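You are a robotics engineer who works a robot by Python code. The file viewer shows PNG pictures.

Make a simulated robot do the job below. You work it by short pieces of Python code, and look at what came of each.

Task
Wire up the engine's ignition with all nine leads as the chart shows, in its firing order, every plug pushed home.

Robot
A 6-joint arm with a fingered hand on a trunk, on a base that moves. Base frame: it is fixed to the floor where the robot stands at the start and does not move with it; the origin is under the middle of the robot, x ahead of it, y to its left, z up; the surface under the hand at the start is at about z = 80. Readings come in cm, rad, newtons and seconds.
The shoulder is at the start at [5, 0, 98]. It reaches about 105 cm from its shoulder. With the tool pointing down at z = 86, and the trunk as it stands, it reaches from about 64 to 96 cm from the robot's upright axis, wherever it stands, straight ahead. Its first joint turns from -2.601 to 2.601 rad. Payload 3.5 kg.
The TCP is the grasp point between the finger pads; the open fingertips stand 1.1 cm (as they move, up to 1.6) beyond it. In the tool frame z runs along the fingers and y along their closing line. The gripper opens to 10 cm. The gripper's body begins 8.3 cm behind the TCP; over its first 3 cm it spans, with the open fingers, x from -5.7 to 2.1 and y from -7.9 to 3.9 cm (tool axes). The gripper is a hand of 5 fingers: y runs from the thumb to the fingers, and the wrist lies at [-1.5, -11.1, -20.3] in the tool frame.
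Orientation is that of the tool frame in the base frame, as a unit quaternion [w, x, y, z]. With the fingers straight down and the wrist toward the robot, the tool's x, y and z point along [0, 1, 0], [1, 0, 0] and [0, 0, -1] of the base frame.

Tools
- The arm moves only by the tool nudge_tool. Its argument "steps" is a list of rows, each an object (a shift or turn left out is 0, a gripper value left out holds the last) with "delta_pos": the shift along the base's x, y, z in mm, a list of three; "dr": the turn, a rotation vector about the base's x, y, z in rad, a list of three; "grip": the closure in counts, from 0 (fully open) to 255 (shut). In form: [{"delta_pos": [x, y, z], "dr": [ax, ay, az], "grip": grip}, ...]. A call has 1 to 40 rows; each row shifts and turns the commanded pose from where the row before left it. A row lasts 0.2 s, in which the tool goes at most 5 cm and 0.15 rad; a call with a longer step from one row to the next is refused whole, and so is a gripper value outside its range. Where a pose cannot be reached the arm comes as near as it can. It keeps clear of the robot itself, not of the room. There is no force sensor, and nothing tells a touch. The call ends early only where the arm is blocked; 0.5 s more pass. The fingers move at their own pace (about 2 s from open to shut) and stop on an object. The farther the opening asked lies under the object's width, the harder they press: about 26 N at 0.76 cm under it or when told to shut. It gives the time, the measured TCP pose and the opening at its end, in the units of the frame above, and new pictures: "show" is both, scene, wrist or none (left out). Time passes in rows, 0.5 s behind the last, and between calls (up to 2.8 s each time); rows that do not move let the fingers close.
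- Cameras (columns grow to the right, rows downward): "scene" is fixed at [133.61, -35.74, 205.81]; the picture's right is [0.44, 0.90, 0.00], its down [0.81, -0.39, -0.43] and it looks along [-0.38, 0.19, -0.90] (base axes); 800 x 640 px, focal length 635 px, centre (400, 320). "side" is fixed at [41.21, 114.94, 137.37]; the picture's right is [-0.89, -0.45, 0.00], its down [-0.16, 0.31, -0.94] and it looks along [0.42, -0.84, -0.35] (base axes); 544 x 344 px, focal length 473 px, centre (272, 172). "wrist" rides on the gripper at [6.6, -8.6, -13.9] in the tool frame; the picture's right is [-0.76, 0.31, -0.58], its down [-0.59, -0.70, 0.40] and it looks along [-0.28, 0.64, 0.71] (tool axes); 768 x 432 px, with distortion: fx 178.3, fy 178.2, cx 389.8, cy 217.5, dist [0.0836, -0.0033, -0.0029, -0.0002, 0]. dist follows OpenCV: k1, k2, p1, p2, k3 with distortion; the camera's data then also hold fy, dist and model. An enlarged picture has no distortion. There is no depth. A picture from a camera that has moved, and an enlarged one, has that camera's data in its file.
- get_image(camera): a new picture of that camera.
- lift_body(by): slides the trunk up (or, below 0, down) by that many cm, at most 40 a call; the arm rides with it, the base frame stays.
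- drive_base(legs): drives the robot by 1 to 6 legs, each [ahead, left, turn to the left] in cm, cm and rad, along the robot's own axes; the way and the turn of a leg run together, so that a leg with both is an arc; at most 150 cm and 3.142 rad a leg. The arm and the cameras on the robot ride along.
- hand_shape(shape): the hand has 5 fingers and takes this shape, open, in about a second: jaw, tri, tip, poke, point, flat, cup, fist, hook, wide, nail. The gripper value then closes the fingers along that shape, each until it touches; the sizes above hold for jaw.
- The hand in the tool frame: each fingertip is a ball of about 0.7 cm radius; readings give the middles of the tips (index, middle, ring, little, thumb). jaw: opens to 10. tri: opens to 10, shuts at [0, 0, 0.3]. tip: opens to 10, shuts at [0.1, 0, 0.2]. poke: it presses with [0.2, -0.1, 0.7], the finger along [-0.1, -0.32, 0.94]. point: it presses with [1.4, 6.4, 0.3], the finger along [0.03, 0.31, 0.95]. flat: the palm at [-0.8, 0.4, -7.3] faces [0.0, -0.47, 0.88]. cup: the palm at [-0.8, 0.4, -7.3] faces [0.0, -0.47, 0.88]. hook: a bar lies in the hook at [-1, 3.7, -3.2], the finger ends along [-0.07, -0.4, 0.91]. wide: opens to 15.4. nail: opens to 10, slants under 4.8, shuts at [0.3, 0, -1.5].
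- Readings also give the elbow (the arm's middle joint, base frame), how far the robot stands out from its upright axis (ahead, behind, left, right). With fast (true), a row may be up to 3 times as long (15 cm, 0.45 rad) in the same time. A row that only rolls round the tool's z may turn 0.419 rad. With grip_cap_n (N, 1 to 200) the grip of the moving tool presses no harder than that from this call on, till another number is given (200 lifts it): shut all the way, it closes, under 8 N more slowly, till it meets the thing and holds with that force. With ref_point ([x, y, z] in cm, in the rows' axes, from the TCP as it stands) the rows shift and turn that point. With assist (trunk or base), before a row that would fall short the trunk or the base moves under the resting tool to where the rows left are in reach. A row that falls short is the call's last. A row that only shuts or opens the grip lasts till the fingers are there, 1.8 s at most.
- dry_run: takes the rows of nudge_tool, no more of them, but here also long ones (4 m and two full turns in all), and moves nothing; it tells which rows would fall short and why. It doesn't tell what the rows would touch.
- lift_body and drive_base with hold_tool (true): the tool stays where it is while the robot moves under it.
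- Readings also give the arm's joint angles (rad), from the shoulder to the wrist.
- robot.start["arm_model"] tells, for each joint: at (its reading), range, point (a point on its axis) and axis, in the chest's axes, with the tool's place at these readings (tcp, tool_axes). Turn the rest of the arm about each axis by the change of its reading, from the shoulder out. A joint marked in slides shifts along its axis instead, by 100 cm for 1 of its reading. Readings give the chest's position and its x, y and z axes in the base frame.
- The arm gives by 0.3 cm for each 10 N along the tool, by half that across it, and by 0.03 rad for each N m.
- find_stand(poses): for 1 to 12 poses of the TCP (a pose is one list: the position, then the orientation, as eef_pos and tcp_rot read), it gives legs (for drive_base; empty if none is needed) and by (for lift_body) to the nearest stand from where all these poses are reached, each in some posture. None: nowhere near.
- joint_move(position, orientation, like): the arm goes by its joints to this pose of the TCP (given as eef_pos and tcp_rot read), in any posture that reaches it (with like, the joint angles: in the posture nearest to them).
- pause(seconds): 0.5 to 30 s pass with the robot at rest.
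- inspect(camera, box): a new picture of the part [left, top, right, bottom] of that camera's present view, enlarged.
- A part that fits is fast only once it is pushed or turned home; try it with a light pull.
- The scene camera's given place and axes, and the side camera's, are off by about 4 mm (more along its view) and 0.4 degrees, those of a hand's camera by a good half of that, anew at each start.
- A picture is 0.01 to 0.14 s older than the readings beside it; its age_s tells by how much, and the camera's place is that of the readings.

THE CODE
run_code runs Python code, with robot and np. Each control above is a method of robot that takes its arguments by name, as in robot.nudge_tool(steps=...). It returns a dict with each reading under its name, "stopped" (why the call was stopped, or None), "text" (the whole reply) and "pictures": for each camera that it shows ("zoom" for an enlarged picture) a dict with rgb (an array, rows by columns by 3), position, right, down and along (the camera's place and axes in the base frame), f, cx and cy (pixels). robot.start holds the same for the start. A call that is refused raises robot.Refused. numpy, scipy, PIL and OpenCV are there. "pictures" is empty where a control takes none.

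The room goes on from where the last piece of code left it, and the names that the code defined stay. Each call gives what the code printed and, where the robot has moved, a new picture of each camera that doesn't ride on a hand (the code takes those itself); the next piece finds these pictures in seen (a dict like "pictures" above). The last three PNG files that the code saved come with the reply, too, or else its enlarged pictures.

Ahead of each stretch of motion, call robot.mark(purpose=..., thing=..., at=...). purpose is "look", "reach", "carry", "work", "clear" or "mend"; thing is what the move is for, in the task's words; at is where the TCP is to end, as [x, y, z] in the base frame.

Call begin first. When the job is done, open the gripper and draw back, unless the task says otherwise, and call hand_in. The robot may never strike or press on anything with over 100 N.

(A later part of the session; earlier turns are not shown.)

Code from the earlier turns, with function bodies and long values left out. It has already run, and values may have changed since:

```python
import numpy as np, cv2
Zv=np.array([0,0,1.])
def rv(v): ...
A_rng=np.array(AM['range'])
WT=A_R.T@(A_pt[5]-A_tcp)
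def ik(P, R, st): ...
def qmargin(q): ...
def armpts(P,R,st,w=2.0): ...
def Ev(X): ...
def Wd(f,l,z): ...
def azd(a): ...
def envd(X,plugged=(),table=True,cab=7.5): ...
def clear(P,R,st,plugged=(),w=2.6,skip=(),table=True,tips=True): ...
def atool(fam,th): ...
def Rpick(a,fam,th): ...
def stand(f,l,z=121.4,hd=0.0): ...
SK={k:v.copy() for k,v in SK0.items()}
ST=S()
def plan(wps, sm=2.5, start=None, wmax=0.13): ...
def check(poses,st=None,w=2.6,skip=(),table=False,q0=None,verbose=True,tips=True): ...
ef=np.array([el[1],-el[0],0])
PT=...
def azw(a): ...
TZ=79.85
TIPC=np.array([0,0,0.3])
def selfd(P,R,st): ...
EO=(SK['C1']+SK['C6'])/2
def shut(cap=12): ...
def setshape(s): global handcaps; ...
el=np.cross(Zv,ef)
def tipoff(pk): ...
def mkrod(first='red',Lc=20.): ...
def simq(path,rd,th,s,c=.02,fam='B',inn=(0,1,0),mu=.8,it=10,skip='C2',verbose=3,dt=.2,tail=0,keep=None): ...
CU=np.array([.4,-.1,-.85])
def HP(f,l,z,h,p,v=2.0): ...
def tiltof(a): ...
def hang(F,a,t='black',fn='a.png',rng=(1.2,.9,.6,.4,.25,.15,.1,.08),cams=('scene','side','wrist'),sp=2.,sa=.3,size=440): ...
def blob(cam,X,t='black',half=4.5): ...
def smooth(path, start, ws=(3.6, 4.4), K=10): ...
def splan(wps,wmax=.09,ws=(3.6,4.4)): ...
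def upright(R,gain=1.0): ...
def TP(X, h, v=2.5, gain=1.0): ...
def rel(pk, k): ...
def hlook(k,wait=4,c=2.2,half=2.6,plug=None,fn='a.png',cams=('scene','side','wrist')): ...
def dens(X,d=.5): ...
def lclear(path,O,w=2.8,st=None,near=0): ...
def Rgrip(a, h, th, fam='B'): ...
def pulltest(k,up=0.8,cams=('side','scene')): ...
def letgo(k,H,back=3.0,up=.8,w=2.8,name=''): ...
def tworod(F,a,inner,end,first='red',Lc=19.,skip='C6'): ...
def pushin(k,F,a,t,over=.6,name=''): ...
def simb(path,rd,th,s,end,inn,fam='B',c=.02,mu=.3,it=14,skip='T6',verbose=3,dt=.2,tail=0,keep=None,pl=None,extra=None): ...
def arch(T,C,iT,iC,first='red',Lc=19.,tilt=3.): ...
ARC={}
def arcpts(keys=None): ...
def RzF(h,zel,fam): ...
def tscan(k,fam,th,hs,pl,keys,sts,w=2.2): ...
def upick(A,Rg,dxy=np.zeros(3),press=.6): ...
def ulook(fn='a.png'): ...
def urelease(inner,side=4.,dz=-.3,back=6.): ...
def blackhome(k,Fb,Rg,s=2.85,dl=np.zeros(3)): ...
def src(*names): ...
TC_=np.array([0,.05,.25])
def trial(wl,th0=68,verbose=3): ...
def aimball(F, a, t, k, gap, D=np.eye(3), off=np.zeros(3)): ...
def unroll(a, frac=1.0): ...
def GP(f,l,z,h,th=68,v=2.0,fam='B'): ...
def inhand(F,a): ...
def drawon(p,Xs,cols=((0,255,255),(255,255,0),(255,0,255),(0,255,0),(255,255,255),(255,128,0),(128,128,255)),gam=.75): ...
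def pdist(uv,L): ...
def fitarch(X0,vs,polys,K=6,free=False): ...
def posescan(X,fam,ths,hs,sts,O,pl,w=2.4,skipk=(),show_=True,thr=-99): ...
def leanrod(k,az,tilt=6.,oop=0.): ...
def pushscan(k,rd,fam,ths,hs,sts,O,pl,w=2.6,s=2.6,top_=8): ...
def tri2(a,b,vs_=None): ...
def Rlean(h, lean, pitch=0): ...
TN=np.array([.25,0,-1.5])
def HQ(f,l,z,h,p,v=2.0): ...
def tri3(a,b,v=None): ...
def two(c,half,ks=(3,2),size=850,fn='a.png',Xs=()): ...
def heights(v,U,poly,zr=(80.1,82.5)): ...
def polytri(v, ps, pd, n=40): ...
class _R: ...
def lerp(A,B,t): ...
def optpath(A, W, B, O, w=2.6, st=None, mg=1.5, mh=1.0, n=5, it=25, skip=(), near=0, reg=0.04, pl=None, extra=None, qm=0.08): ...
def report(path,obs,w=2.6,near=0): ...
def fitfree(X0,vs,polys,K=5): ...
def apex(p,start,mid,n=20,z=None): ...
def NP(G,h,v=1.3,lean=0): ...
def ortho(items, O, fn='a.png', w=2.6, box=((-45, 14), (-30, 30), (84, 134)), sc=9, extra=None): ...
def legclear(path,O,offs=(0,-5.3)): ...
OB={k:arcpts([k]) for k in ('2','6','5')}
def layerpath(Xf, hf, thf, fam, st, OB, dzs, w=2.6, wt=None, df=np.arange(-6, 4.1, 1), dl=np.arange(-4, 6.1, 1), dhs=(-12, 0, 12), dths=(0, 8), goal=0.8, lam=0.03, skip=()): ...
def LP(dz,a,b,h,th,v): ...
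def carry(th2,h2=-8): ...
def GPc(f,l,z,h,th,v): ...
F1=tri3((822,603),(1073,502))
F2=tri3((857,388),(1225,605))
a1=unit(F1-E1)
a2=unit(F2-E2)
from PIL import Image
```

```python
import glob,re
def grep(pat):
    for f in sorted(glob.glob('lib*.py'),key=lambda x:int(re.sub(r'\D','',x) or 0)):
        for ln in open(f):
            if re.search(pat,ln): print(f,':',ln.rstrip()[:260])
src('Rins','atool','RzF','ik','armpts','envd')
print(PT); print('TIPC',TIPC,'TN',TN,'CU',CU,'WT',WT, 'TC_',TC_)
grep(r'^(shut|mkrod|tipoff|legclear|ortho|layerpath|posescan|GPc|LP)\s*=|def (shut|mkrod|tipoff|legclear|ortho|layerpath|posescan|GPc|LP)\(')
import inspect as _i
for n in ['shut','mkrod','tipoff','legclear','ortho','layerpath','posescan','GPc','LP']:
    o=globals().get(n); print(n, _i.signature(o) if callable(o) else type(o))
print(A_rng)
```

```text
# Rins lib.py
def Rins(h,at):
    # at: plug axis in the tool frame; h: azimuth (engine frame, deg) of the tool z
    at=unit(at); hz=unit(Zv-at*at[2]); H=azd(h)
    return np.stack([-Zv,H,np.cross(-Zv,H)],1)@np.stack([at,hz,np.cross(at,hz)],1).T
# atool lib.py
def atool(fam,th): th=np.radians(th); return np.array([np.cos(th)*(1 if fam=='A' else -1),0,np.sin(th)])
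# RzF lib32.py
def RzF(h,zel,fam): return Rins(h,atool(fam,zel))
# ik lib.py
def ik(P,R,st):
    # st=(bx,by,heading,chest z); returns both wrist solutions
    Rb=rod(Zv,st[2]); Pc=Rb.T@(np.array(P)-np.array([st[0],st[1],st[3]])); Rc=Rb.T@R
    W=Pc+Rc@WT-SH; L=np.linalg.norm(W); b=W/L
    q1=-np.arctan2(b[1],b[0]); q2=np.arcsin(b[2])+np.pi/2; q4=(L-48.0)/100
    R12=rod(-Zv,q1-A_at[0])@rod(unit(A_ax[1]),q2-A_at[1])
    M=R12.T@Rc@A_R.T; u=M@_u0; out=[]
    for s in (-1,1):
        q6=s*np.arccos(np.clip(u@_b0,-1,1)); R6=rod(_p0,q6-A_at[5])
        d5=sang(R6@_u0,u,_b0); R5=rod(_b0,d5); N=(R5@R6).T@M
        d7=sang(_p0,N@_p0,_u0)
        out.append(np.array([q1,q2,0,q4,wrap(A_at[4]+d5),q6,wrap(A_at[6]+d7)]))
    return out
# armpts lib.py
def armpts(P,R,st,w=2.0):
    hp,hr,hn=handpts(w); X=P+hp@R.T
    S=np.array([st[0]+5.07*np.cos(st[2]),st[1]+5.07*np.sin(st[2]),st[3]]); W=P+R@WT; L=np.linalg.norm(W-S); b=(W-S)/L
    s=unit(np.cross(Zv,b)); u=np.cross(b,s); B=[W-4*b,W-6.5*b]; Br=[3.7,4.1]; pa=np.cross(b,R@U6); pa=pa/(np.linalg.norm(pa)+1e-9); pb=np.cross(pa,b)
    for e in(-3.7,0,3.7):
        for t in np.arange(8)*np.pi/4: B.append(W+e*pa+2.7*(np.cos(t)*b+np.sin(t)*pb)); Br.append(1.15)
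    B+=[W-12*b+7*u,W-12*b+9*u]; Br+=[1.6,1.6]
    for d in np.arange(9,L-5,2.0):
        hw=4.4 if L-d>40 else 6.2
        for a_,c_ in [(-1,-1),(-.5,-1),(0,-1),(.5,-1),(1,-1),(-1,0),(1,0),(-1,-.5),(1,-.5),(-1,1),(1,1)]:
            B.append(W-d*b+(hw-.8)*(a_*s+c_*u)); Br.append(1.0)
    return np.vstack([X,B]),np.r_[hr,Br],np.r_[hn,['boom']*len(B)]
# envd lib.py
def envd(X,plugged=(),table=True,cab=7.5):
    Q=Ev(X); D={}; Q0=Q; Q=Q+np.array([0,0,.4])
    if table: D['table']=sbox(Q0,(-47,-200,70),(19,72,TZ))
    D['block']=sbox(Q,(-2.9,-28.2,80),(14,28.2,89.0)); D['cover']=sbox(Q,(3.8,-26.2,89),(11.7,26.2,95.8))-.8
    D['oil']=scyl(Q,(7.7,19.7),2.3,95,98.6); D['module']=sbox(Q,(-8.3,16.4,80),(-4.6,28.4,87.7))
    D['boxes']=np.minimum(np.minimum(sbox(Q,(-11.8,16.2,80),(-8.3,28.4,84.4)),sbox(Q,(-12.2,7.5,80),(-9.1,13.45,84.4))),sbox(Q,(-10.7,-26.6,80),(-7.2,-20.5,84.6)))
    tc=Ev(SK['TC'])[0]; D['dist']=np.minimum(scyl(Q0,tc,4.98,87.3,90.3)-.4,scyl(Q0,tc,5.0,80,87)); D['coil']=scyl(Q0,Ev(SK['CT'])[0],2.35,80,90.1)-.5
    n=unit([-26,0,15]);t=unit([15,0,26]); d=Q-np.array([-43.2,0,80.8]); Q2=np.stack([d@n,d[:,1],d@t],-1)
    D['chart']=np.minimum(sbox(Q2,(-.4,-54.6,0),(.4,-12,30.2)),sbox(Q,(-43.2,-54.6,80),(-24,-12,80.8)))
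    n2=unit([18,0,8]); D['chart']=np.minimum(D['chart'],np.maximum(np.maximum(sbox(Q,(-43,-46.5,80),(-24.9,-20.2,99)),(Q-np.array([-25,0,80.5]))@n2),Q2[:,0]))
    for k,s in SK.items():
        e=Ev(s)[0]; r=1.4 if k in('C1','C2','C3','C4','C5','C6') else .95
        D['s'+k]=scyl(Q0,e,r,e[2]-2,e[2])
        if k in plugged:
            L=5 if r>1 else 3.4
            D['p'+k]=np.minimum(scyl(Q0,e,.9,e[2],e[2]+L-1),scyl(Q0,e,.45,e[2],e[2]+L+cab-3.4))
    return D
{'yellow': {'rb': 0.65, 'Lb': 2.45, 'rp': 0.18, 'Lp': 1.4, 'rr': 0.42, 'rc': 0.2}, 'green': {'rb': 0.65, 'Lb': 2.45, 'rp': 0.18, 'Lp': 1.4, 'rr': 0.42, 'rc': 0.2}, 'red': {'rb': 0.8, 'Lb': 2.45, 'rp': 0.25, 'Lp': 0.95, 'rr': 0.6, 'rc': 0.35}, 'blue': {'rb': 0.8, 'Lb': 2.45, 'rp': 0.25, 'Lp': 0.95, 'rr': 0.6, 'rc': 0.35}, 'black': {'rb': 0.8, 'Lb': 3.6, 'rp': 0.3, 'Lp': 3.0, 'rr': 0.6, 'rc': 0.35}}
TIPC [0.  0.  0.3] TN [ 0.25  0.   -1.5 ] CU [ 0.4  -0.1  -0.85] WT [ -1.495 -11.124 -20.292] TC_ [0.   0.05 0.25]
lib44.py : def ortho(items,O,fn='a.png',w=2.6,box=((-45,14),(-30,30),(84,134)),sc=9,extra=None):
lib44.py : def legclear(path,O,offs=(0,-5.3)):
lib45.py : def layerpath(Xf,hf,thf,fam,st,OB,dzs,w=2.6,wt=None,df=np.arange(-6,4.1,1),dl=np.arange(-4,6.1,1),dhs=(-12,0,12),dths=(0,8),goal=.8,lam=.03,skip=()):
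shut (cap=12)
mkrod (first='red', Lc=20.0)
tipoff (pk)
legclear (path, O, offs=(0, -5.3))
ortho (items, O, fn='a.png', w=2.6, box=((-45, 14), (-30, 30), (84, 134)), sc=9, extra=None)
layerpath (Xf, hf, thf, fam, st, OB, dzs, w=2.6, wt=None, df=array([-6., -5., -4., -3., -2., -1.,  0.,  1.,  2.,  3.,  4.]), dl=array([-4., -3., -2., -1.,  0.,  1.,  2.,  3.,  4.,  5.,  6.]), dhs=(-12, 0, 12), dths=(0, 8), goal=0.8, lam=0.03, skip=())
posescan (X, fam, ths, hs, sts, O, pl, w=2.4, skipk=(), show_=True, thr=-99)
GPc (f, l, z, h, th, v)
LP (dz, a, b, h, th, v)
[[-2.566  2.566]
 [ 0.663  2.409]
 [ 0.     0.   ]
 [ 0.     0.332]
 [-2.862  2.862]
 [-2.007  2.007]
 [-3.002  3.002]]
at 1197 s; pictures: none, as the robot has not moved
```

```python
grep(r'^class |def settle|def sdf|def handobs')
rd=mkrod('blue',19.) if 'blue' in PT else None
print(type(rd),[ (k,np.shape(v)) for k,v in rd.__dict__.items()])
import re
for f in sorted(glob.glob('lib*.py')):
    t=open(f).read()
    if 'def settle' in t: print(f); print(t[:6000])
```

```text
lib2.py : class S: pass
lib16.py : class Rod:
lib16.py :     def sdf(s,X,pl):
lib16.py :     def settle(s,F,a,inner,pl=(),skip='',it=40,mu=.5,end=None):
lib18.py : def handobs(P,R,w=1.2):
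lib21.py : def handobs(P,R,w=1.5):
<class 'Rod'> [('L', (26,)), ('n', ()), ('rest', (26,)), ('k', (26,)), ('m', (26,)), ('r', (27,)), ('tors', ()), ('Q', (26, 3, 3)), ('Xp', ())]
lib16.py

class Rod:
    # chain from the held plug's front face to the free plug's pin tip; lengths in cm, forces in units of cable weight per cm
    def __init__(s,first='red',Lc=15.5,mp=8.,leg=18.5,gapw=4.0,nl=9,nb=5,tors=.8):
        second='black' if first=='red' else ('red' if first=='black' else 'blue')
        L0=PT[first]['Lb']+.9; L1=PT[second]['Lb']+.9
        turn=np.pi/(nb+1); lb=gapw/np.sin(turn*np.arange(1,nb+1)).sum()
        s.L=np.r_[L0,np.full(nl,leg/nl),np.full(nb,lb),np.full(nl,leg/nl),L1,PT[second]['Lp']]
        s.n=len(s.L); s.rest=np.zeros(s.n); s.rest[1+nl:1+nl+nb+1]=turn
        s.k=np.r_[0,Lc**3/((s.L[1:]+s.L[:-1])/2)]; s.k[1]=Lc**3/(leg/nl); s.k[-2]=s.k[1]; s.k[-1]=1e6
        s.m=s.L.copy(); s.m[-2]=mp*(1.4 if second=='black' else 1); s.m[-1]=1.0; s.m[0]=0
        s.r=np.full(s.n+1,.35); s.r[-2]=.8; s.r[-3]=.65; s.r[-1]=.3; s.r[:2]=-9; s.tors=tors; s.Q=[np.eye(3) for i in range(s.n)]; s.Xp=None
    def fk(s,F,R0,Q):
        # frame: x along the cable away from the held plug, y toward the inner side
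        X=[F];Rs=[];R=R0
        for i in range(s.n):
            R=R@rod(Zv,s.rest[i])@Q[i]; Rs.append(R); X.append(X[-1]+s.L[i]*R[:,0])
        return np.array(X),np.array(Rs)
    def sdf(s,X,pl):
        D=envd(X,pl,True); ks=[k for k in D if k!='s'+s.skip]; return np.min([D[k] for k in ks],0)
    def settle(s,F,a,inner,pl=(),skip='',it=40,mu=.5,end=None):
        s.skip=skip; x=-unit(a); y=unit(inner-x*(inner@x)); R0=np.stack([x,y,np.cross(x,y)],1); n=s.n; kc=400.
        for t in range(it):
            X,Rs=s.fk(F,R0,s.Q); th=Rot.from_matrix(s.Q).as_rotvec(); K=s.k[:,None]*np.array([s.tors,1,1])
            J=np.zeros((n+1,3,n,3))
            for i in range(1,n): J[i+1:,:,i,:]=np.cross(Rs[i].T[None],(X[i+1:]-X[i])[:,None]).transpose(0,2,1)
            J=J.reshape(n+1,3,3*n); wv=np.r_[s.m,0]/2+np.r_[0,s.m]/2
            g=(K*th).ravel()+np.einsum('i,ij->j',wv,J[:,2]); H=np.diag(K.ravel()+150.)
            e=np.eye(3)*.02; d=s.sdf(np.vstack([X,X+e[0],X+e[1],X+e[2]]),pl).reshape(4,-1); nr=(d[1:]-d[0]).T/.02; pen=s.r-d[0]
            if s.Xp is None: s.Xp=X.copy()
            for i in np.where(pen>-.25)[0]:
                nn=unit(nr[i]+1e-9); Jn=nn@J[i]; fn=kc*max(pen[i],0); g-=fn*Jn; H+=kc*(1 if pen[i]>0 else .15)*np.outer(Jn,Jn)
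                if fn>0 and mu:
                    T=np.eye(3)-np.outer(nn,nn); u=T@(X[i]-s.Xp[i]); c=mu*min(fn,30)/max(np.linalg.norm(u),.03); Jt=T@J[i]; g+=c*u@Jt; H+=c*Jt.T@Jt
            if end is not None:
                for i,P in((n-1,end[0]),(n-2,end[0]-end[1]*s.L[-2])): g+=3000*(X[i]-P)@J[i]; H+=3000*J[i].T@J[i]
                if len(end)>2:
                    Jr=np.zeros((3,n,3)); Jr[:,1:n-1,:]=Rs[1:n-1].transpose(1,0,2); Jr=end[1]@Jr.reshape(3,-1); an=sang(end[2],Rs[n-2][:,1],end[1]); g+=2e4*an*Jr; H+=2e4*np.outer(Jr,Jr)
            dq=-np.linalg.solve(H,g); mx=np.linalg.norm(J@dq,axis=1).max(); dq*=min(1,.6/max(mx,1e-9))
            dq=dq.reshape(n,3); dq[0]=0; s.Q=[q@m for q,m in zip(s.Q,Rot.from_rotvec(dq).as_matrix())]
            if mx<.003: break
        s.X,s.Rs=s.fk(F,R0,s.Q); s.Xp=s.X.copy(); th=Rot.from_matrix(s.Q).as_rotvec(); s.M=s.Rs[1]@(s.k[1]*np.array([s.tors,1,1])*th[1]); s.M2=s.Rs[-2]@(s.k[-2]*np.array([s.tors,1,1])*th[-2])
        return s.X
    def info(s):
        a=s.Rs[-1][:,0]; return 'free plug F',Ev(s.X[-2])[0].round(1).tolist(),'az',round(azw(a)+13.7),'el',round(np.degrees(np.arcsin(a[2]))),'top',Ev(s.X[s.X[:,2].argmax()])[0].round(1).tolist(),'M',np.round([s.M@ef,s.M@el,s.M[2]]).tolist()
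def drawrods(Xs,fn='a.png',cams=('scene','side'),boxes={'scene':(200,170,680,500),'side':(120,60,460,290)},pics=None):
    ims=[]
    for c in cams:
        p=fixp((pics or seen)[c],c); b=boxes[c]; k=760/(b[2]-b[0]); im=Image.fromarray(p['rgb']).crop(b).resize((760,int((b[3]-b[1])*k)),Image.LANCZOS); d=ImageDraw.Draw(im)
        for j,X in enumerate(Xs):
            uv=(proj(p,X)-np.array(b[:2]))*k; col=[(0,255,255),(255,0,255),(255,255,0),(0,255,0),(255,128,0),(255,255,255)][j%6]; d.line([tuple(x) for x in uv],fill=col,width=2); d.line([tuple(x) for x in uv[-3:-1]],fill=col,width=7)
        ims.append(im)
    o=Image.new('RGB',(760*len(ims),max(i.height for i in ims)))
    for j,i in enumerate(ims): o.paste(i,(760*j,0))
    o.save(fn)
at 1197 s; pictures: none, as the robot has not moved
```

```python
def sideviews(Xs,fn='a.png',O=None,box=((-48,14),(-34,40),(78,130)),sc=9,hands=()):
    # three orthographic views in the engine frame
    from PIL import ImageDraw
    ims=[]
    for ax,ay,flipx in ((1,0,True),(1,2,True),(0,2,False)):
        W=int((box[ax][1]-box[ax][0])*sc); H=int((box[ay][1]-box[ay][0])*sc); im=Image.new('RGB',(W,H),(30,30,30)); d=ImageDraw.Draw(im)
        def uv(E): E=np.atleast_2d(E); return np.stack([((box[ax][1]-E[:,ax]) if flipx else (E[:,ax]-box[ax][0]))*sc,(box[ay][1]-E[:,ay])*sc],1)
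        for g in range(-50,140,10):
            p=uv(np.array([[g,g,g]],float))[0]; d.line([(p[0],0),(p[0],H)],fill=(55,55,55)); d.line([(0,p[1]),(W,p[1])],fill=(55,55,55)); d.text((p[0]+1,0),str(g)); d.text((0,p[1]),str(g))
        for p in uv(ENVP): d.point(tuple(p),fill=(130,130,130))
        if O is not None:
            for p in uv(Ev(O)): d.ellipse([p[0]-1.5,p[1]-1.5,p[0]+1.5,p[1]+1.5],fill=(220,50,50))
        for P,R,st,w in hands:
            X,r,n=armpts(P,R,st,w)
            for p,rr in zip(uv(Ev(X)),r): d.ellipse([p[0]-rr*sc,p[1]-rr*sc,p[0]+rr*sc,p[1]+rr*sc],outline=(60,120,110))
        for j,X in enumerate(Xs):
            c=[(80,140,255),(255,255,0),(0,255,0),(255,0,255),(0,255,255),(255,128,0),(255,255,255)][j%7]; U=uv(Ev(X)); d.line([tuple(x) for x in U],fill=c,width=3); d.line([tuple(x) for x in U[-3:-1]],fill=c,width=11); d.line([tuple(x) for x in U[:2]],fill=c,width=11)
        ims.append(im)
    o=Image.new('RGB',(sum(i.width for i in ims)+20,max(i.height for i in ims))); x=0
    for i in ims: o.paste(i,(x,0)); x+=i.width+10
    o.save(fn)
g=np.mgrid[-48:14:.6,-34:40:.6,80:110:.6].reshape(3,-1).T; Xg=EO+g[:,:1]*ef+g[:,1:2]*el+g[:,2:]*Zv
D=envd(Xg,ST.plugged,False,cab=3.4); dm=np.min(list(D.values()),0); ENVP=g[(np.abs(dm)<.2)][::3]; print(len(ENVP),EO)
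Xs=[]
for dz in (16,8,0):
    rd=mkrod('blue',19.) if not Xs else rd; rd.hand=None
    rd.settle(SK['TC']+Zv*dz,-Zv,azd(-85),ST.plugged,'TC',it=150,mu=.3); Xs.append(rd.X.copy()); print(dz,*rd.info(),'W',rd.m.sum(),'len',rd.L.sum())
sideviews(Xs,O=arcpts(['6','2','3','5','4']))
```

```text
4799 [ 98.848 -25.442   0.   ]
16 free plug F [-16.6, -3.8, 105.9] az 95 el -74 top [-16.2, -8.4, 130.8] M [306.0, 27.0, 0.0] W 55.02885682970026 len 53.678856829700266
8 free plug F [-16.7, -3.8, 97.9] az 96 el -73 top [-16.2, -8.4, 122.8] M [306.0, 27.0, -0.0] W 55.02885682970026 len 53.678856829700266
0 free plug F [-16.8, -3.6, 91.9] az 93 el -83 top [-16.8, -3.9, 117.1] M [85.0, 1.0, -2.0] W 55.02885682970026 len 53.678856829700266
at 1197 s; pictures: a.png
```

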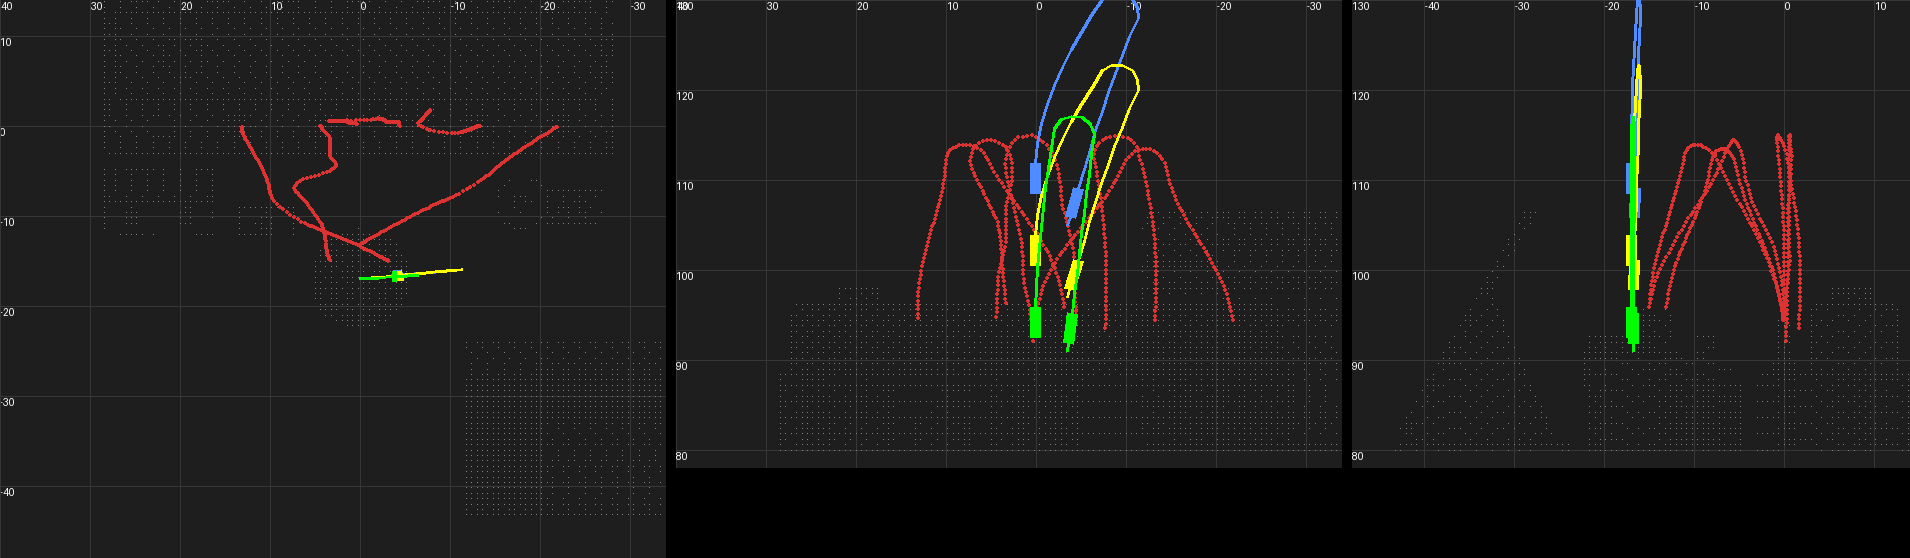

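```python
setshape('tip'); Oall=arcpts(['6','2','3','5','4']); print(list(OB.keys()),list(ARC.keys()))
G1=F1-a1*1.5; print(Ev(G1),azw(a1)+13.7)
for al in (36,42,48,54,60):
    for th in (45,50,55):
        R=Rpick(azd(al),'B',th); P=G1*[1,1,0]+Zv*(TZ+.85)-R@TIPC; s=''
        for l in (-10,4,20,35,45):
            st=stand(-82,l,121.); qs=ik(P,R,st); X,r,n=armpts(P,R,st,2.8); D=envd(X,ST.plugged,True,cab=3.4)
            c=min((round(float((d-r).min()),1),k,str(n[(d-r).argmin()])) for k,d in D.items() if k!='table')
            dt=D['table']-r; dt[np.linalg.norm(X-P,axis=1)<3.2]=9
            s+='\n     l %d %s tab %.1f %s arc %s self %.1f '%(l,c,dt.min(),n[dt.argmin()],lclear([(P,R)],Oall,2.8,st)[0],selfd(P,R,st))+' '.join(str(q[3:].round(2))+('*' if qmargin(q)>.03 else ' ') for q in qs)
        if th==50 or al==48: print(al,th,s)
```

```text
['2', '6', '5', '4', '3', 'g'] ['6', 'g', '2', '5', 'y', '4', '3']
[[-26.772  20.214  80.766]] 60.55098921719983
36 50 
     l -10 (6.9, 'dist', 'fln') tab 0.9 thb arc 12.2 self 5.2 [ 0.05  1.23 -0.99 -2.97]* [ 0.05 -1.91  0.99  0.17]*
     l 4 (6.9, 'dist', 'fln') tab 0.9 thb arc 11.7 self 5.3 [ 0.04  1.13 -1.23 -3.09]  [ 0.04 -2.01  1.23  0.05]*
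     l 20 (6.7, 'sT1', 'boom') tab 0.9 thb arc 11.5 self 5.3 [ 0.07  0.99 -1.5   3.08]  [ 0.07 -2.15  1.5  -0.07]*
     l 35 (6.5, 'sT1', 'boom') tab 0.9 thb arc 11.5 self 5.3 [ 0.14  0.88 -1.71  2.99]  [ 0.14 -2.26  1.71 -0.15]*
     l 45 (6.5, 'sT1', 'boom') tab 0.9 thb arc 11.4 self 5.2 [ 0.2   0.82 -1.83  2.94]* [ 0.2  -2.32  1.83 -0.2 ]*
42 50 
     l -10 (5.3, 'sT1', 'wrs') tab 0.9 thb arc 10.4 self 5.2 [ 0.07  1.18 -1.09 -3.  ]  [ 0.07 -1.96  1.09  0.15]*
     l 4 (5.3, 'sT1', 'wrs') tab 0.9 thb arc 9.9 self 5.3 [ 0.06  1.09 -1.32 -3.12]  [ 0.06 -2.06  1.32  0.02]*
     l 20 (5.2, 'sT1', 'boom') tab 0.9 thb arc 9.6 self 5.3 [ 0.09  0.95 -1.58  3.04]  [ 0.09 -2.19  1.58 -0.1 ]*
     l 35 (4.9, 'sT1', 'boom') tab 0.9 thb arc 9.6 self 5.3 [ 0.15  0.83 -1.79  2.94]* [ 0.15 -2.31  1.79 -0.2 ]*
     l 45 (4.8, 'sT1', 'boom') tab 0.9 thb arc 9.6 self 5.3 [ 0.21  0.77 -1.89  2.89]* [ 0.21 -2.37  1.89 -0.26]*
48 45 
     l -10 (3.1, 'dist', 'boom') tab 1.0 thb arc 8.1 self 4.9 [ 0.09  1.06 -1.21 -2.91]* [ 0.09 -2.08  1.21  0.23]*
     l 4 (3.5, 'sT1', 'wrs') tab 1.0 thb arc 7.4 self 5.0 [ 0.07  0.98 -1.42 -3.06]  [ 0.07 -2.17  1.42  0.08]*
     l 20 (3.5, 'sT1', 'wrs') tab 1.0 thb arc 7.0 self 5.1 [ 0.1   0.85 -1.65  3.08]  [ 0.1  -2.3   1.65 -0.06]*
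     l 35 (3.5, 'sT1', 'wrs') tab 1.0 thb arc 6.8 self 5.2 [ 0.17  0.73 -1.84  2.95]* [ 0.17 -2.41  1.84 -0.19]*
     l 45 (3.5, 'sT1', 'wrs') tab 1.0 thb arc 6.8 self 5.2 [ 0.22  0.66 -1.94  2.88]* [ 0.22 -2.48  1.94 -0.26]*
48 50 
     l -10 (3.5, 'sT1', 'wrs') tab 0.9 thb arc 8.5 self 5.2 [ 0.08  1.14 -1.2  -3.03]  [ 0.08 -2.    1.2   0.12]*
     l 4 (3.5, 'sT1', 'wrs') tab 0.9 thb arc 8.0 self 5.3 [ 0.07  1.04 -1.42  3.13]  [ 0.07 -2.1   1.42 -0.01]*
     l 20 (3.5, 'sT1', 'wrs') tab 0.9 thb arc 7.7 self 5.3 [ 0.1   0.9  -1.66  3.  ]  [ 0.1  -2.24  1.66 -0.14]*
     l 35 (3.5, 'sT1', 'wrs') tab 0.9 thb arc 7.7 self 5.3 [ 0.17  0.78 -1.85  2.89]* [ 0.17 -2.36  1.85 -0.25]*
     l 45 (3.5, 'sT1', 'wrs') tab 0.9 thb arc 7.7 self 5.3 [ 0.23  0.72 -1.96  2.83]* [ 0.23 -2.43  1.96 -0.31]*
48 55 
     l -10 (3.8, 'dist', 'wrs') tab 0.8 thb arc 9.1 self 5.4 [ 0.08  1.22 -1.19 -3.14]  [ 0.08 -1.92  1.19  0.  ]*
     l 4 (3.6, 'sT1', 'boom') tab 0.8 thb arc 8.8 self 5.5 [ 0.07  1.11 -1.42  3.03]  [ 0.07 -2.03  1.42 -0.11]*
     l 20 (3.2, 'sT1', 'boom') tab 0.8 thb arc 8.7 self 5.5 [ 0.11  0.96 -1.67  2.92]* [ 0.11 -2.18  1.67 -0.22]*
     l 35 (3.0, 'sT1', 'boom') tab 0.8 thb arc 8.8 self 5.4 [ 0.17  0.84 -1.87  2.83]* [ 0.17 -2.3   1.87 -0.31]*
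     l 45 (2.9, 'sT1', 'boom') tab 0.8 thb arc 8.7 self 5.4 [ 0.23  0.77 -1.98  2.78]  [ 0.23 -2.37  1.98 -0.36] 
54 50 
     l -10 (1.8, 'dist', 'boom') tab 0.9 thb arc 6.6 self 5.2 [ 0.1   1.1  -1.29 -3.06]  [ 0.1  -2.04  1.29  0.08]*
     l 4 (1.8, 'sT1', 'wrs') tab 0.9 thb arc 6.1 self 5.3 [ 0.09  1.   -1.5   3.1 ]  [ 0.09 -2.14  1.5  -0.05]*
     l 20 (1.8, 'sT1', 'wrs') tab 0.9 thb arc 5.8 self 5.3 [ 0.12  0.86 -1.73  2.96]* [ 0.12 -2.28  1.73 -0.19]*
     l 35 (1.8, 'sT1', 'wrs') tab 0.9 thb arc 5.8 self 5.3 [ 0.19  0.73 -1.91  2.84]* [ 0.19 -2.41  1.91 -0.3 ]*
     l 45 (1.8, 'sT1', 'wrs') tab 0.9 thb arc 5.8 self 5.3 [ 0.24  0.66 -2.01  2.77]  [ 0.24 -2.48  2.01 -0.38] 
60 50 
     l -10 (-0.1, 'dist', 'boom') tab 0.9 thb arc 4.8 self 5.1 [ 0.12  1.06 -1.39 -3.09]  [ 0.12 -2.08  1.39  0.05]*
     l 4 (0.3, 'dist', 'boom') tab 0.9 thb arc 4.2 self 5.3 [ 0.11  0.95 -1.58  3.06]  [ 0.11 -2.19  1.58 -0.08]*
     l 20 (0.3, 'sT1', 'wrs') tab 0.9 thb arc 3.9 self 5.3 [ 0.14  0.81 -1.8   2.91]* [ 0.14 -2.33  1.8  -0.23]*
     l 35 (0.3, 'sT1', 'wrs') tab 0.9 thb arc 3.8 self 5.4 [ 0.2   0.68 -1.97  2.78]* [ 0.2  -2.46  1.97 -0.36]*
     l 45 (0.3, 'sT1', 'wrs') tab 0.9 thb arc 3.8 self 5.4 [ 0.25  0.6  -2.06  2.7 ]  [ 0.25 -2.54  2.06 -0.44]
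at 1197 s; pictures: none, as the robot has not moved
```

```python
for l in (22,28,34):
  st=stand(-82,l,121.)
  print('stand',l)
  for th in (55,62,70,77):
    for h in (-20,-10,0,10,20):
        R=RzF(h,th,'B'); P=SK['TC']+Zv*1.5-R@TIPC; q=ik(P,R,st)[0]
        X,r,n=armpts(P,R,st,2.4); D=envd(X,ST.plugged,True,cab=3.4); c=min((round(float((d-r).min()),1),k,str(n[(d-r).argmin()])) for k,d in D.items() if k!='sTC')
        if l==28 or (h==0): print('  th',th,'h',h,q[3:].round(2),round(qmargin(q),2),'self %.1f'%selfd(P,R,st),c,lclear([(P,R)],Oall,2.4,st))
```

```text
stand 22
  th 55 h 0 [ 0.02 -0.75 -0.76  1.93] 0.09 self 6.9 (0.6, 'pT3', 'thb') (1.7, 'idx', 0, [-14.9, -3.1, 95.8])
  th 62 h 0 [ 0.03 -0.69 -0.89  1.81] 0.17 self 7.0 (0.6, 'pT3', 'thb') (1.6, 'idx', 0, [-14.9, -3.1, 95.8])
  th 70 h 0 [ 0.06 -0.66 -1.03  1.69] 0.28 self 7.1 (0.6, 'pT2', 'idx') (1.4, 'idx', 0, [-14.9, -3.1, 95.8])
  th 77 h 0 [ 0.08 -0.64 -1.15  1.61] 0.39 self 7.0 (0.5, 'pT3', 'thb') (1.2, 'idx', 0, [-14.8, -2.9, 97.3])
stand 28
  th 55 h -20 [ 0.07 -0.85 -1.01  2.2 ] 0.34 self 6.9 (-0.1, 'pT3', 'thb') (0.9, 'thb', 0, [-14.9, 3.4, 96.3])
  th 55 h -10 [ 0.05 -0.79 -0.85  2.02] 0.24 self 6.9 (0.3, 'pT3', 'thb') (1.4, 'thb', 0, [-14.9, 3.4, 96.3])
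  th 55 h 0 [ 0.04 -0.67 -0.69  1.79] 0.18 self 6.8 (0.6, 'pT3', 'thb') (1.7, 'idx', 0, [-14.9, -3.1, 95.8])
  th 55 h 10 [ 0.03 -0.46 -0.57  1.47] 0.15 self 6.6 (0.4, 'pT2', 'idx') (1.4, 'idx', 0, [-14.9, -3.1, 95.8])
  th 55 h 20 [ 0.03 -0.14 -0.5   1.04] 0.15 self 6.3 (0.3, 'pT2', 'idx') (1.0, 'idx', 0, [-14.9, -3.1, 95.8])
  th 62 h -20 [ 0.08 -0.78 -1.11  2.07] 0.42 self 7.0 (-0.1, 'pT3', 'thb') (0.7, 'thb', 0, [-14.9, 3.4, 96.3])
  th 62 h -10 [ 0.07 -0.73 -0.97  1.9 ] 0.33 self 7.0 (0.3, 'pT3', 'thb') (1.2, 'thb', 0, [-14.9, 3.4, 96.3])
  th 62 h 0 [ 0.05 -0.63 -0.83  1.69] 0.26 self 6.9 (0.6, 'pT3', 'thb') (1.6, 'idx', 0, [-14.9, -3.1, 95.8])
  th 62 h 10 [ 0.04 -0.48 -0.71  1.42] 0.22 self 6.8 (0.4, 'pT2', 'idx') (1.2, 'idx', 0, [-14.9, -3.1, 95.8])
  th 62 h 20 [ 0.04 -0.25 -0.62  1.08] 0.2 self 6.5 (0.3, 'pT2', 'idx') (0.9, 'idx', 0, [-14.9, -3.1, 95.8])
  th 70 h -20 [ 0.11 -0.72 -1.23  1.94] 0.54 self 7.0 (-0.2, 'pT3', 'thb') (0.4, 'thb', 0, [-14.9, 3.4, 96.3])
  th 70 h -10 [ 0.09 -0.68 -1.1   1.78] 0.44 self 7.1 (0.2, 'pT3', 'thb') (1.0, 'thb', 0, [-14.9, 3.4, 96.3])
  th 70 h 0 [ 0.07 -0.62 -0.97  1.59] 0.37 self 7.0 (0.6, 'pT2', 'idx') (1.4, 'idx', 0, [-14.9, -3.1, 95.8])
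  th 70 h 10 [ 0.06 -0.51 -0.86  1.36] 0.31 self 6.8 (0.4, 'pT2', 'idx') (1.1, 'idx', 0, [-14.9, -3.1, 95.8])
  th 70 h 20 [ 0.06 -0.36 -0.76  1.09] 0.28 self 6.6 (0.2, 'pT2', 'idx') (0.7, 'idx', 0, [-14.8, -2.9, 97.3])
  th 77 h -20 [ 0.13 -0.68 -1.34  1.84] 0.65 self 7.0 (-0.3, 'pT3', 'thb') (0.2, 'thb', 0, [-14.9, 3.4, 96.3])
  th 77 h -10 [ 0.11 -0.66 -1.22  1.69] 0.55 self 7.1 (0.1, 'pT3', 'thb') (0.8, 'thb', 0, [-14.9, 3.4, 96.3])
  th 77 h 0 [ 0.09 -0.62 -1.1   1.52] 0.47 self 7.0 (0.5, 'pT3', 'thb') (1.2, 'idx', 0, [-14.8, -2.9, 97.3])
  th 77 h 10 [ 0.08 -0.54 -0.98  1.32] 0.41 self 6.9 (0.4, 'pT2', 'idx') (0.7, 'idx', 0, [-14.8, -2.9, 97.3])
  th 77 h 20 [ 0.07 -0.43 -0.88  1.09] 0.36 self 6.6 (0.2, 'pT2', 'idx') (0.3, 'idx', 0, [-14.8, -2.8, 97.8])
stand 34
  th 55 h 0 [ 0.06 -0.58 -0.64  1.65] 0.3 self 6.8 (0.6, 'pT3', 'thb') (1.7, 'idx', 0, [-14.9, -3.1, 95.8])
  th 62 h 0 [ 0.08 -0.57 -0.78  1.56] 0.38 self 6.9 (0.6, 'pT3', 'thb') (1.6, 'idx', 0, [-14.9, -3.1, 95.8])
  th 70 h 0 [ 0.1  -0.57 -0.92  1.48] 0.48 self 6.9 (0.6, 'pT2', 'idx') (1.4, 'idx', 0, [-14.9, -3.1, 95.8])
  th 77 h 0 [ 0.12 -0.58 -1.05  1.42] 0.58 self 6.9 (0.5, 'pT3', 'thb') (1.2, 'idx', 0, [-14.8, -2.9, 97.3])
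at 1197 s; pictures: none, as the robot has not moved
```

```python
def KR(al,th,rho,phi,dl=0,psi=0):
    # hand orientation: pick at azimuth al, rolled by rho about the plug, pin pitched down by phi, tipped back by dl about the pinch line, yawed by psi
    R=Rpick(azd(al),'B',th); R=rv(azd(al)*np.radians(-rho))@R
    R=rv(azd(al+90)*np.radians(phi))@R; R=R@rv(np.array([0,1.,0])*np.radians(dl)); return rv(Zv*np.radians(psi))@R
def KP(f,l,z,R,v=2.0): return (Wd(f,l,z)-R@TIPC,R,v)
th0=52; al=53; stB=stand(-82,30,121.)
for k in [(0,0,0,0),(90,0,0,0),(90,90,0,0),(90,90,10,0),(90,0,10,0)]:
    R=KR(al,th0,*k); a=R@atool('B',th0); print(k,'a',np.round([a@ef,a@el,a[2]],2),'y',np.round([R[:,1]@ef,R[:,1]@el,R[2,1]],2),'z az',round(azw(R[:,2])+13.7),'el',round(np.degrees(np.arcsin(R[2,2]))),ik(Wd(-27,24,92),R,stB)[0][3:].round(2))
rd0=mkrod('blue',19.); rd0.hand=None
rd0.settle(F1,a1,azd(150),ST.plugged,'TC',it=40,mu=.0,end=(F2,a2)); rd0.settle(F1,a1,azd(150),ST.plugged,'TC',it=20,mu=.8); print(*rd0.info(),Ev(rd0.X[13]))
```

```text
(0, 0, 0, 0) a [0.6 0.8 0. ] y [-0.8  0.6  0. ] z az 53 el -38 [ 0.1   0.87 -1.92  3.02]
(90, 0, 0, 0) a [ 0.6  0.8 -0. ] y [-0.  0. -1.] z az 15 el 0 [-0.11  1.15 -0.53  1.65]
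(90, 90, 0, 0) a [ 0. -0. -1.] y [-0.6 -0.8 -0. ] z az -37 el -52 [ 0.01 -0.87 -1.52  2.82]
(90, 90, 10, 0) a [ 0.14 -0.1  -0.98] y [-0.6 -0.8 -0. ] z az -37 el -42 [ 0.   -1.   -1.48  3.  ]
(90, 0, 10, 0) a [ 0.73  0.68 -0.  ] y [-0.  0. -1.] z az 5 el 0 [-0.12  1.08 -0.3   1.87]
free plug F [-33.3, 24.5, 80.6] az 70 el 3 top [-26.0, 21.5, 80.8] M [1.0, -1.0, 6.0] [[-40.128   0.394  80.197]]
at 1197 s; pictures: none, as the robot has not moved
```

```python
stB=stand(-89,30,121.)
def bluepath(keys,al,th0,G0,wmax=.12):
    R0=KR(al,th0,0,0); P0=G0-R0@TIPC
    wps=[KP(f,l,z,KR(al,th0,*k),v) for (f,l,z),k,v in keys]
    return (P0,R0),smooth(plan(wps,sm=0,start=(P0,R0),wmax=wmax),(P0,R0),(3.,))
G0=G1*[1,1,0]+Zv*(TZ+.85)
keys=[((-26.6,21,83),(8,0,0,0),1.0),((-26,22.5,86),(45,5,0,0),2),((-25,24,90),(90,25,0,0),2),((-25,23,94),(100,58,5,8),2),((-26,19,99),(100,90,12,22),2),((-24,8,101),(100,90,12,27),1.8)]
s0,pb=bluepath(keys,al,th0,G0)
check(pb,st=stB,w=1.6,q0=ik(*s0,stB)[0],table=True,tips=False); print('self',min(selfd(P,R,stB) for P,R in pb)); print(lclear(pb,Oall,1.6,stB))
for i in range(0,len(pb),4): print(i,ik(*pb[i],stB)[0][3:].round(2))
keep=[]; th,lo,rd=simq(pb,rd0,th0,1.5,c=.01,it=14,skip='TC',verbose=3,tail=9,keep=keep)
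sideviews([rd0.X]+keep[2::2][:6],O=Oall,box=((-52,8),(-20,44),(78,130)))
```

```text
rows 35 clear (1.05, 'table', 'thb', 0) qmargin (np.float64(-0.217), 27, array([ 0.28,  1.35,  0.  , -0.04, -1.02, -0.81,  2.46])) jump 0.13 qend [ 0.51  1.4   0.   -0.02 -0.84 -0.59  2.12]
self 5.275673949921509
(6.6, 'boom', 0, [-14.9, 3.4, 96.3])
0 [ 0.21  0.84 -1.84  2.92]
4 [ 0.16  0.77 -1.67  2.81]
8 [ 0.07  0.64 -1.3   2.62]
12 [ 0.01  0.4  -0.95  2.53]
16 [-0.02  0.02 -0.67  2.58]
20 [-0.03 -0.47 -0.79  2.66]
24 [-0.04 -0.86 -0.86  2.57]
28 [-0.04 -1.01 -0.77  2.41]
32 [-0.03 -0.87 -0.62  2.17]
 0 [-26.9  20.1  81.1] h   53 zel  38 My   -79 th  51.8 el   0 tilt   90 U [-40.   0.  80.] foot [-33.  25.  81.]
 3 [-26.7  20.8  83.1] h   46 zel  38 My  -163 th  51.0 el   0 tilt   90 U [-40.   2.  80.] foot [-32.  26.  81.]
 6 [-26.5  21.7  84.8] h   32 zel  35 My  -208 th  49.8 el  -1 tilt   89 U [-40.   2.  81.] foot [-32.  27.  81.]
 9 [-26.2  22.5  86.4] h   22 zel  30 My  -213 th  48.6 el  -5 tilt   84 U [-39.   3.  81.] foot [-32.  28.  81.]
12 [-25.8  23.2  88.1] h   16 zel  26 My  -252 th  47.2 el -13 tilt   73 U [-36.   3.  82.] foot [-32.  29.  81.]
15 [-25.4  23.7  89.7] h   13 zel  21 My   -83 th  46.3 el -23 tilt   58 U [-36.   3.  86.] foot [-32.  29.  80.]
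18 [-25.3  23.5  91.8] h   11 zel  26 My    21 th  46.3 el -39 tilt   38 U [-36.   3.  93.] foot [-27.  25.  80.]
21 [-25.3  22.7  94.2] h    7 zel  34 My    78 th  46.6 el -58 tilt   20 U [-35.   3. 102.] foot [-27.  18.  82.]
24 [-25.8  20.6  97.2] h    1 zel  38 My   163 th  47.4 el -75 tilt   10 U [-34.   5. 112.] foot [-27.  16.  89.]
27 [-25.9  17.2  99.4] h   -4 zel  40 My   225 th  48.7 el -82 tilt    8 U [-34.   8. 118.] foot [-28.  14.  93.]
30 [-25.   12.2 100.4] h   -2 zel  40 My   260 th  50.2 el -80 tilt   10 U [-34.   3. 119.] foot [-28.   9.  94.]
33 [-24.3   8.3 101.1] h    0 zel  40 My   295 th  51.9 el -79 tilt   11 U [-34.  -1. 119.] foot [-27.   5.  95.]
36 [-24.2   8.  101.2] h    0 zel  40 My   331 th  53.8 el -77 tilt   13 U [-36.  -1. 118.] foot [-27.   5.  94.]
39 [-24.2   8.  101.2] h    0 zel  40 My   367 th  55.9 el -75 tilt   15 U [-37.  -1. 118.] foot [-27.   5.  94.]
42 [-24.2   8.  101.2] h    0 zel  40 My   402 th  58.2 el -73 tilt   17 U [-38.  -0. 117.] foot [-28.   5.  93.]
43 [-24.2   8.  101.2] h    0 zel  40 My   413 th  59.1 el -72 tilt   18 U [-39.  -0. 116.] foot [-28.   5.  93.]
at 1197 s; pictures: a.png
```

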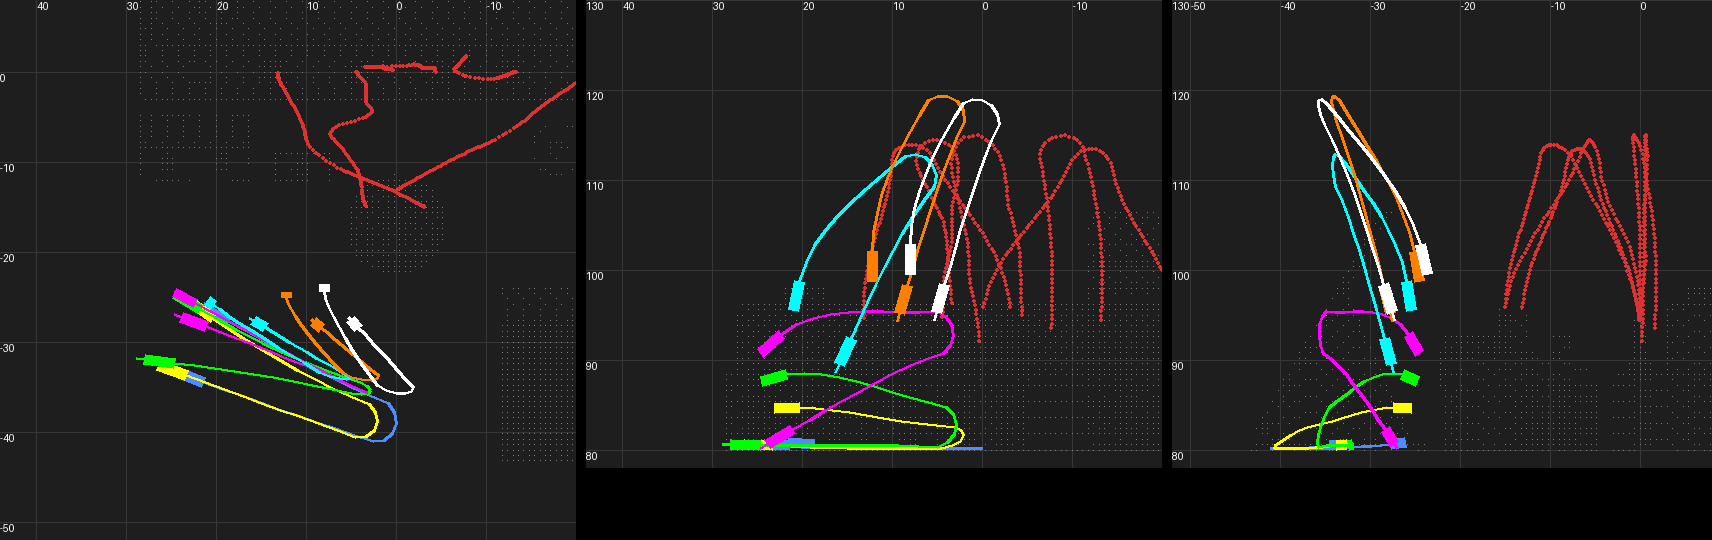

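```python
stB=stand(-95,29,121.)
s0,pb=bluepath(keys,al,th0,G0)
check(pb,st=stB,w=1.6,q0=ik(*s0,stB)[0],table=True,tips=False); print(ik(*s0,stB)[0].round(2))
d=np.array([stB[0]-ST.st[0],stB[1]-ST.st[1],0]); print(d, Ev(ST.Pc+d))
sw=[(ST.Pc+d*t,ST.Rc) for t in np.linspace(0,1,12)]
for t,(P,R) in zip(np.linspace(0,1,12)[::3],sw[::3]):
    st=(ST.st[0]+d[0]*t,ST.st[1]+d[1]*t,ST.st[2],ST.st[3]); print(clear(P,R,st,ST.plugged),lclear([(P,R)],arcpts(),2.6,st))
import dis
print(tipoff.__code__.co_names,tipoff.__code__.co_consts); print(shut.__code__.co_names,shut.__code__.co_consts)
src('views','look','sub','fixp','fitplug','pray','status')
```

```text
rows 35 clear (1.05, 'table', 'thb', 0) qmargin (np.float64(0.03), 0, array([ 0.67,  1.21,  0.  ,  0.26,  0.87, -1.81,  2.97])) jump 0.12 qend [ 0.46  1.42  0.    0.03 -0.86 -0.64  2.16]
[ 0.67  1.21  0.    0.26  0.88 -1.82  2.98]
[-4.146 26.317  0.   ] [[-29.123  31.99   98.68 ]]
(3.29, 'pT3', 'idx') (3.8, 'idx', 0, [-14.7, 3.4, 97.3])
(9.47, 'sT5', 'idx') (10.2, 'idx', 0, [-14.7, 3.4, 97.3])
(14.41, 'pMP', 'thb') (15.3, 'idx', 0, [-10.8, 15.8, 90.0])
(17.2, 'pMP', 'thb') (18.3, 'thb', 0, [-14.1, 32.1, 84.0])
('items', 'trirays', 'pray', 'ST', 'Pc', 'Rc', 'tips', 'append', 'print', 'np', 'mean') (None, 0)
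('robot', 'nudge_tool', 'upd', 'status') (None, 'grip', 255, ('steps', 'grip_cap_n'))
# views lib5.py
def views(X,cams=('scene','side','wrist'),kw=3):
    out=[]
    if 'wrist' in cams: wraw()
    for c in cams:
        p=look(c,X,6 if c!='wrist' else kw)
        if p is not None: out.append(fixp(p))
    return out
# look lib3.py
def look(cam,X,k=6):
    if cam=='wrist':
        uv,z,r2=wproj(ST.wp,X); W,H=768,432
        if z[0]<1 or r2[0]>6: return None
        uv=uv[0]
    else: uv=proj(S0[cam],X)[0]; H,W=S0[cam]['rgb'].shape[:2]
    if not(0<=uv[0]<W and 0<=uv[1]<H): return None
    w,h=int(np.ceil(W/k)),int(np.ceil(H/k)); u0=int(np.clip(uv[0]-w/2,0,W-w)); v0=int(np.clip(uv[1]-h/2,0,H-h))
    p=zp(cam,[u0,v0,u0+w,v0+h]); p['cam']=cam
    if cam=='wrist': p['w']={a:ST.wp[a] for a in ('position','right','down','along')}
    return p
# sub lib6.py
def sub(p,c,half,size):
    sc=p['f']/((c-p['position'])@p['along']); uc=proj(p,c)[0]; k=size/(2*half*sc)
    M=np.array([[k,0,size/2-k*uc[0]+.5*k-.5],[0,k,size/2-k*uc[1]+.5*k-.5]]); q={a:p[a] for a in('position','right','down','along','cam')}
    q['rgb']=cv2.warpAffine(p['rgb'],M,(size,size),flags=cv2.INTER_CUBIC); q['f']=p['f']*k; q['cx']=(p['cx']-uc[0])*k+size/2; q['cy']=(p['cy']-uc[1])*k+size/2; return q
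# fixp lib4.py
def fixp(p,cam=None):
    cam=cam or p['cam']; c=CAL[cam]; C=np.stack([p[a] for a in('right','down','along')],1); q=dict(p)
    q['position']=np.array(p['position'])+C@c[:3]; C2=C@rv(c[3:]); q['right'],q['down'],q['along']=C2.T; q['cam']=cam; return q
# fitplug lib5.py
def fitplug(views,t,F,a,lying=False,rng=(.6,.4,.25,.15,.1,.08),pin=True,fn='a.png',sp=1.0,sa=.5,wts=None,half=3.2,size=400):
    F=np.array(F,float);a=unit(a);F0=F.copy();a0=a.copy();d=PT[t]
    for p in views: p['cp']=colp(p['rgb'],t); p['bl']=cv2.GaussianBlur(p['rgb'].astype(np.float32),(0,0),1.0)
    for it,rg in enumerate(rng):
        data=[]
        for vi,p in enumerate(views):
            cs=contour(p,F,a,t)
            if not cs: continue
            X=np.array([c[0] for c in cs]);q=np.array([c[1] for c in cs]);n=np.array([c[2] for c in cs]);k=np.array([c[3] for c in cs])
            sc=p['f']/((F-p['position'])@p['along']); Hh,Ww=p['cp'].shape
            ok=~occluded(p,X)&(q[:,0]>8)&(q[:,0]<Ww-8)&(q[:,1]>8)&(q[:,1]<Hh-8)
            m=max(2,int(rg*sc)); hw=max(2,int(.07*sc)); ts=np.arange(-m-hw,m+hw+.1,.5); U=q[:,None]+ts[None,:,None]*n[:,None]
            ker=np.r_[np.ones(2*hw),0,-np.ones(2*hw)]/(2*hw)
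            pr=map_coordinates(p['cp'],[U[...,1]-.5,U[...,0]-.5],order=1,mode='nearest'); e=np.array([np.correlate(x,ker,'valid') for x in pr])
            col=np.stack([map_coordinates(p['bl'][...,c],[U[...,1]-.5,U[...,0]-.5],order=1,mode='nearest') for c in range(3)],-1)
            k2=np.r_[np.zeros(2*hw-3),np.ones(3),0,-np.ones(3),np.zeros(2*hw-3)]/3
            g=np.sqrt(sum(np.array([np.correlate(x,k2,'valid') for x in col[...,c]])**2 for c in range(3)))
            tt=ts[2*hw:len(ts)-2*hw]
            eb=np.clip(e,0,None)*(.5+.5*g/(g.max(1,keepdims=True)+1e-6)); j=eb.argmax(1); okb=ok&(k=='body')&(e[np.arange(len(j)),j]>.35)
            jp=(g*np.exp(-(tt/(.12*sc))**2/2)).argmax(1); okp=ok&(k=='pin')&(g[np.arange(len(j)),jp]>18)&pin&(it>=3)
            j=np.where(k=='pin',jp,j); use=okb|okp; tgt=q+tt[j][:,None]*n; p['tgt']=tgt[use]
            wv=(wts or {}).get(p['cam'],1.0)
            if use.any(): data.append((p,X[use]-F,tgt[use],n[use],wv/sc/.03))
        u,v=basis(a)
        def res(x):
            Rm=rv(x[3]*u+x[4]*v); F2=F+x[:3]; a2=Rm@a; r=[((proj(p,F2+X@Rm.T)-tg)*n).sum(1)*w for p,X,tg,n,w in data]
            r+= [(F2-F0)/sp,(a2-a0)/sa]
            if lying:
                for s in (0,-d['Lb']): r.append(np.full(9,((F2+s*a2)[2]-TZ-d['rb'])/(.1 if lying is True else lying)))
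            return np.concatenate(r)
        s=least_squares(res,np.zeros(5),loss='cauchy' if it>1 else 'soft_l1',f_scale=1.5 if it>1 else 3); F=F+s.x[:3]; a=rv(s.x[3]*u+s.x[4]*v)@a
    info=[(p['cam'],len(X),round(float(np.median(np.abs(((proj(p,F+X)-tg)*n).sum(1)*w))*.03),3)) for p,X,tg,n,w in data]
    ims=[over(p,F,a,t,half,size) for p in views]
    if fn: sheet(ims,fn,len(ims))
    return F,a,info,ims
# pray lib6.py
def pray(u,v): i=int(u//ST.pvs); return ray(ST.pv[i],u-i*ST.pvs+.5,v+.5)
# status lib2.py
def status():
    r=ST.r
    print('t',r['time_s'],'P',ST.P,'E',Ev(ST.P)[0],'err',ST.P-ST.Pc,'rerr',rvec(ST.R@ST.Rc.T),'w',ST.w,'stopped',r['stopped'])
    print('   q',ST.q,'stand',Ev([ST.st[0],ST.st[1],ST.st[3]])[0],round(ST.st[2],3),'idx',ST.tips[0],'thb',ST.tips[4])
at 1197 s; pictures: none, as the robot has not moved
```

```python
for f_,l_ in ((-94,30),(-94,34),(-94,38),(-92,36),(-92,40)):
    st=stand(f_,l_,121.)
    for al_,th_ in ((53,52),(53,56),(50,56)):
        s0_,pb_=bluepath(keys,al_,th_,G0); Q=np.array([ik(P,R,st)[0] for P,R in [s0_]+pb_])
        print(f_,l_,al_,th_,Q[0,3:].round(2),'q4min %.3f q7max %.2f'%(Q[:,3].min(),np.abs(Q[:,6]).max()),clear(*s0_,st,ST.plugged,w=2.8,table=False),lclear([s0_],dens(rd0.X[3:]),2.8,st))
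```

```text
-94 30 53 52 [ 0.26  0.86 -1.83  2.96] q4min 0.006 q7max 2.96 (2.01, 'sT1', 'wrs') (3.2, 'thb', 0, [-29.9, 14.7, 80.4])
-94 30 53 56 [ 0.26  0.91 -1.84  2.92] q4min 0.012 q7max 2.92 (2.11, 'sT1', 'boom') (2.8, 'thb', 0, [-29.9, 14.7, 80.4])
-94 30 50 56 [ 0.25  0.93 -1.81  2.94] q4min 0.018 q7max 2.94 (2.78, 'sT1', 'boom') (2.6, 'thb', 0, [-29.9, 14.7, 80.4])
-94 34 53 52 [ 0.27  0.84 -1.87  2.94] q4min 0.008 q7max 2.94 (2.01, 'sT1', 'wrs') (3.2, 'thb', 0, [-29.9, 14.7, 80.4])
-94 34 53 56 [ 0.28  0.89 -1.89  2.89] q4min 0.015 q7max 2.89 (2.06, 'sT1', 'boom') (2.8, 'thb', 0, [-29.9, 14.7, 80.4])
-94 34 50 56 [ 0.27  0.91 -1.85  2.92] q4min 0.021 q7max 2.92 (2.73, 'sT1', 'boom') (2.6, 'thb', 0, [-29.9, 14.7, 80.4])
-94 38 53 52 [ 0.29  0.81 -1.91  2.91] q4min 0.013 q7max 2.91 (2.01, 'sT1', 'wrs') (3.2, 'thb', 0, [-29.9, 14.7, 80.4])
-94 38 53 56 [ 0.3   0.86 -1.93  2.87] q4min 0.020 q7max 2.87 (2.01, 'sT1', 'boom') (2.8, 'thb', 0, [-29.9, 14.7, 80.4])
-94 38 50 56 [ 0.29  0.89 -1.89  2.9 ] q4min 0.025 q7max 2.90 (2.7, 'sT1', 'boom') (2.6, 'thb', 0, [-29.9, 14.7, 80.4])
-92 36 53 52 [ 0.27  0.82 -1.9   2.91] q4min -0.009 q7max 2.91 (2.01, 'sT1', 'wrs') (3.2, 'thb', 0, [-29.9, 14.7, 80.4])
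-92 36 53 56 [ 0.27  0.86 -1.91  2.87] q4min -0.003 q7max 2.87 (1.97, 'sT1', 'boom') (2.8, 'thb', 0, [-29.9, 14.7, 80.4])
-92 36 50 56 [ 0.26  0.89 -1.88  2.89] q4min 0.003 q7max 2.89 (2.66, 'sT1', 'boom') (2.6, 'thb', 0, [-29.9, 14.7, 80.4])
-92 40 53 52 [ 0.29  0.79 -1.94  2.88] q4min -0.002 q7max 2.88 (2.01, 'sT1', 'wrs') (3.2, 'thb', 0, [-29.9, 14.7, 80.4])
-92 40 53 56 [ 0.29  0.84 -1.95  2.84] q4min 0.005 q7max 2.84 (1.93, 'sT1', 'boom') (2.8, 'thb', 0, [-29.9, 14.7, 80.4])
-92 40 50 56 [ 0.28  0.86 -1.92  2.87] q4min 0.009 q7max 2.87 (2.63, 'sT1', 'boom') (2.6, 'thb', 0, [-29.9, 14.7, 80.4])
at 1197 s; pictures: none, as the robot has not moved
```

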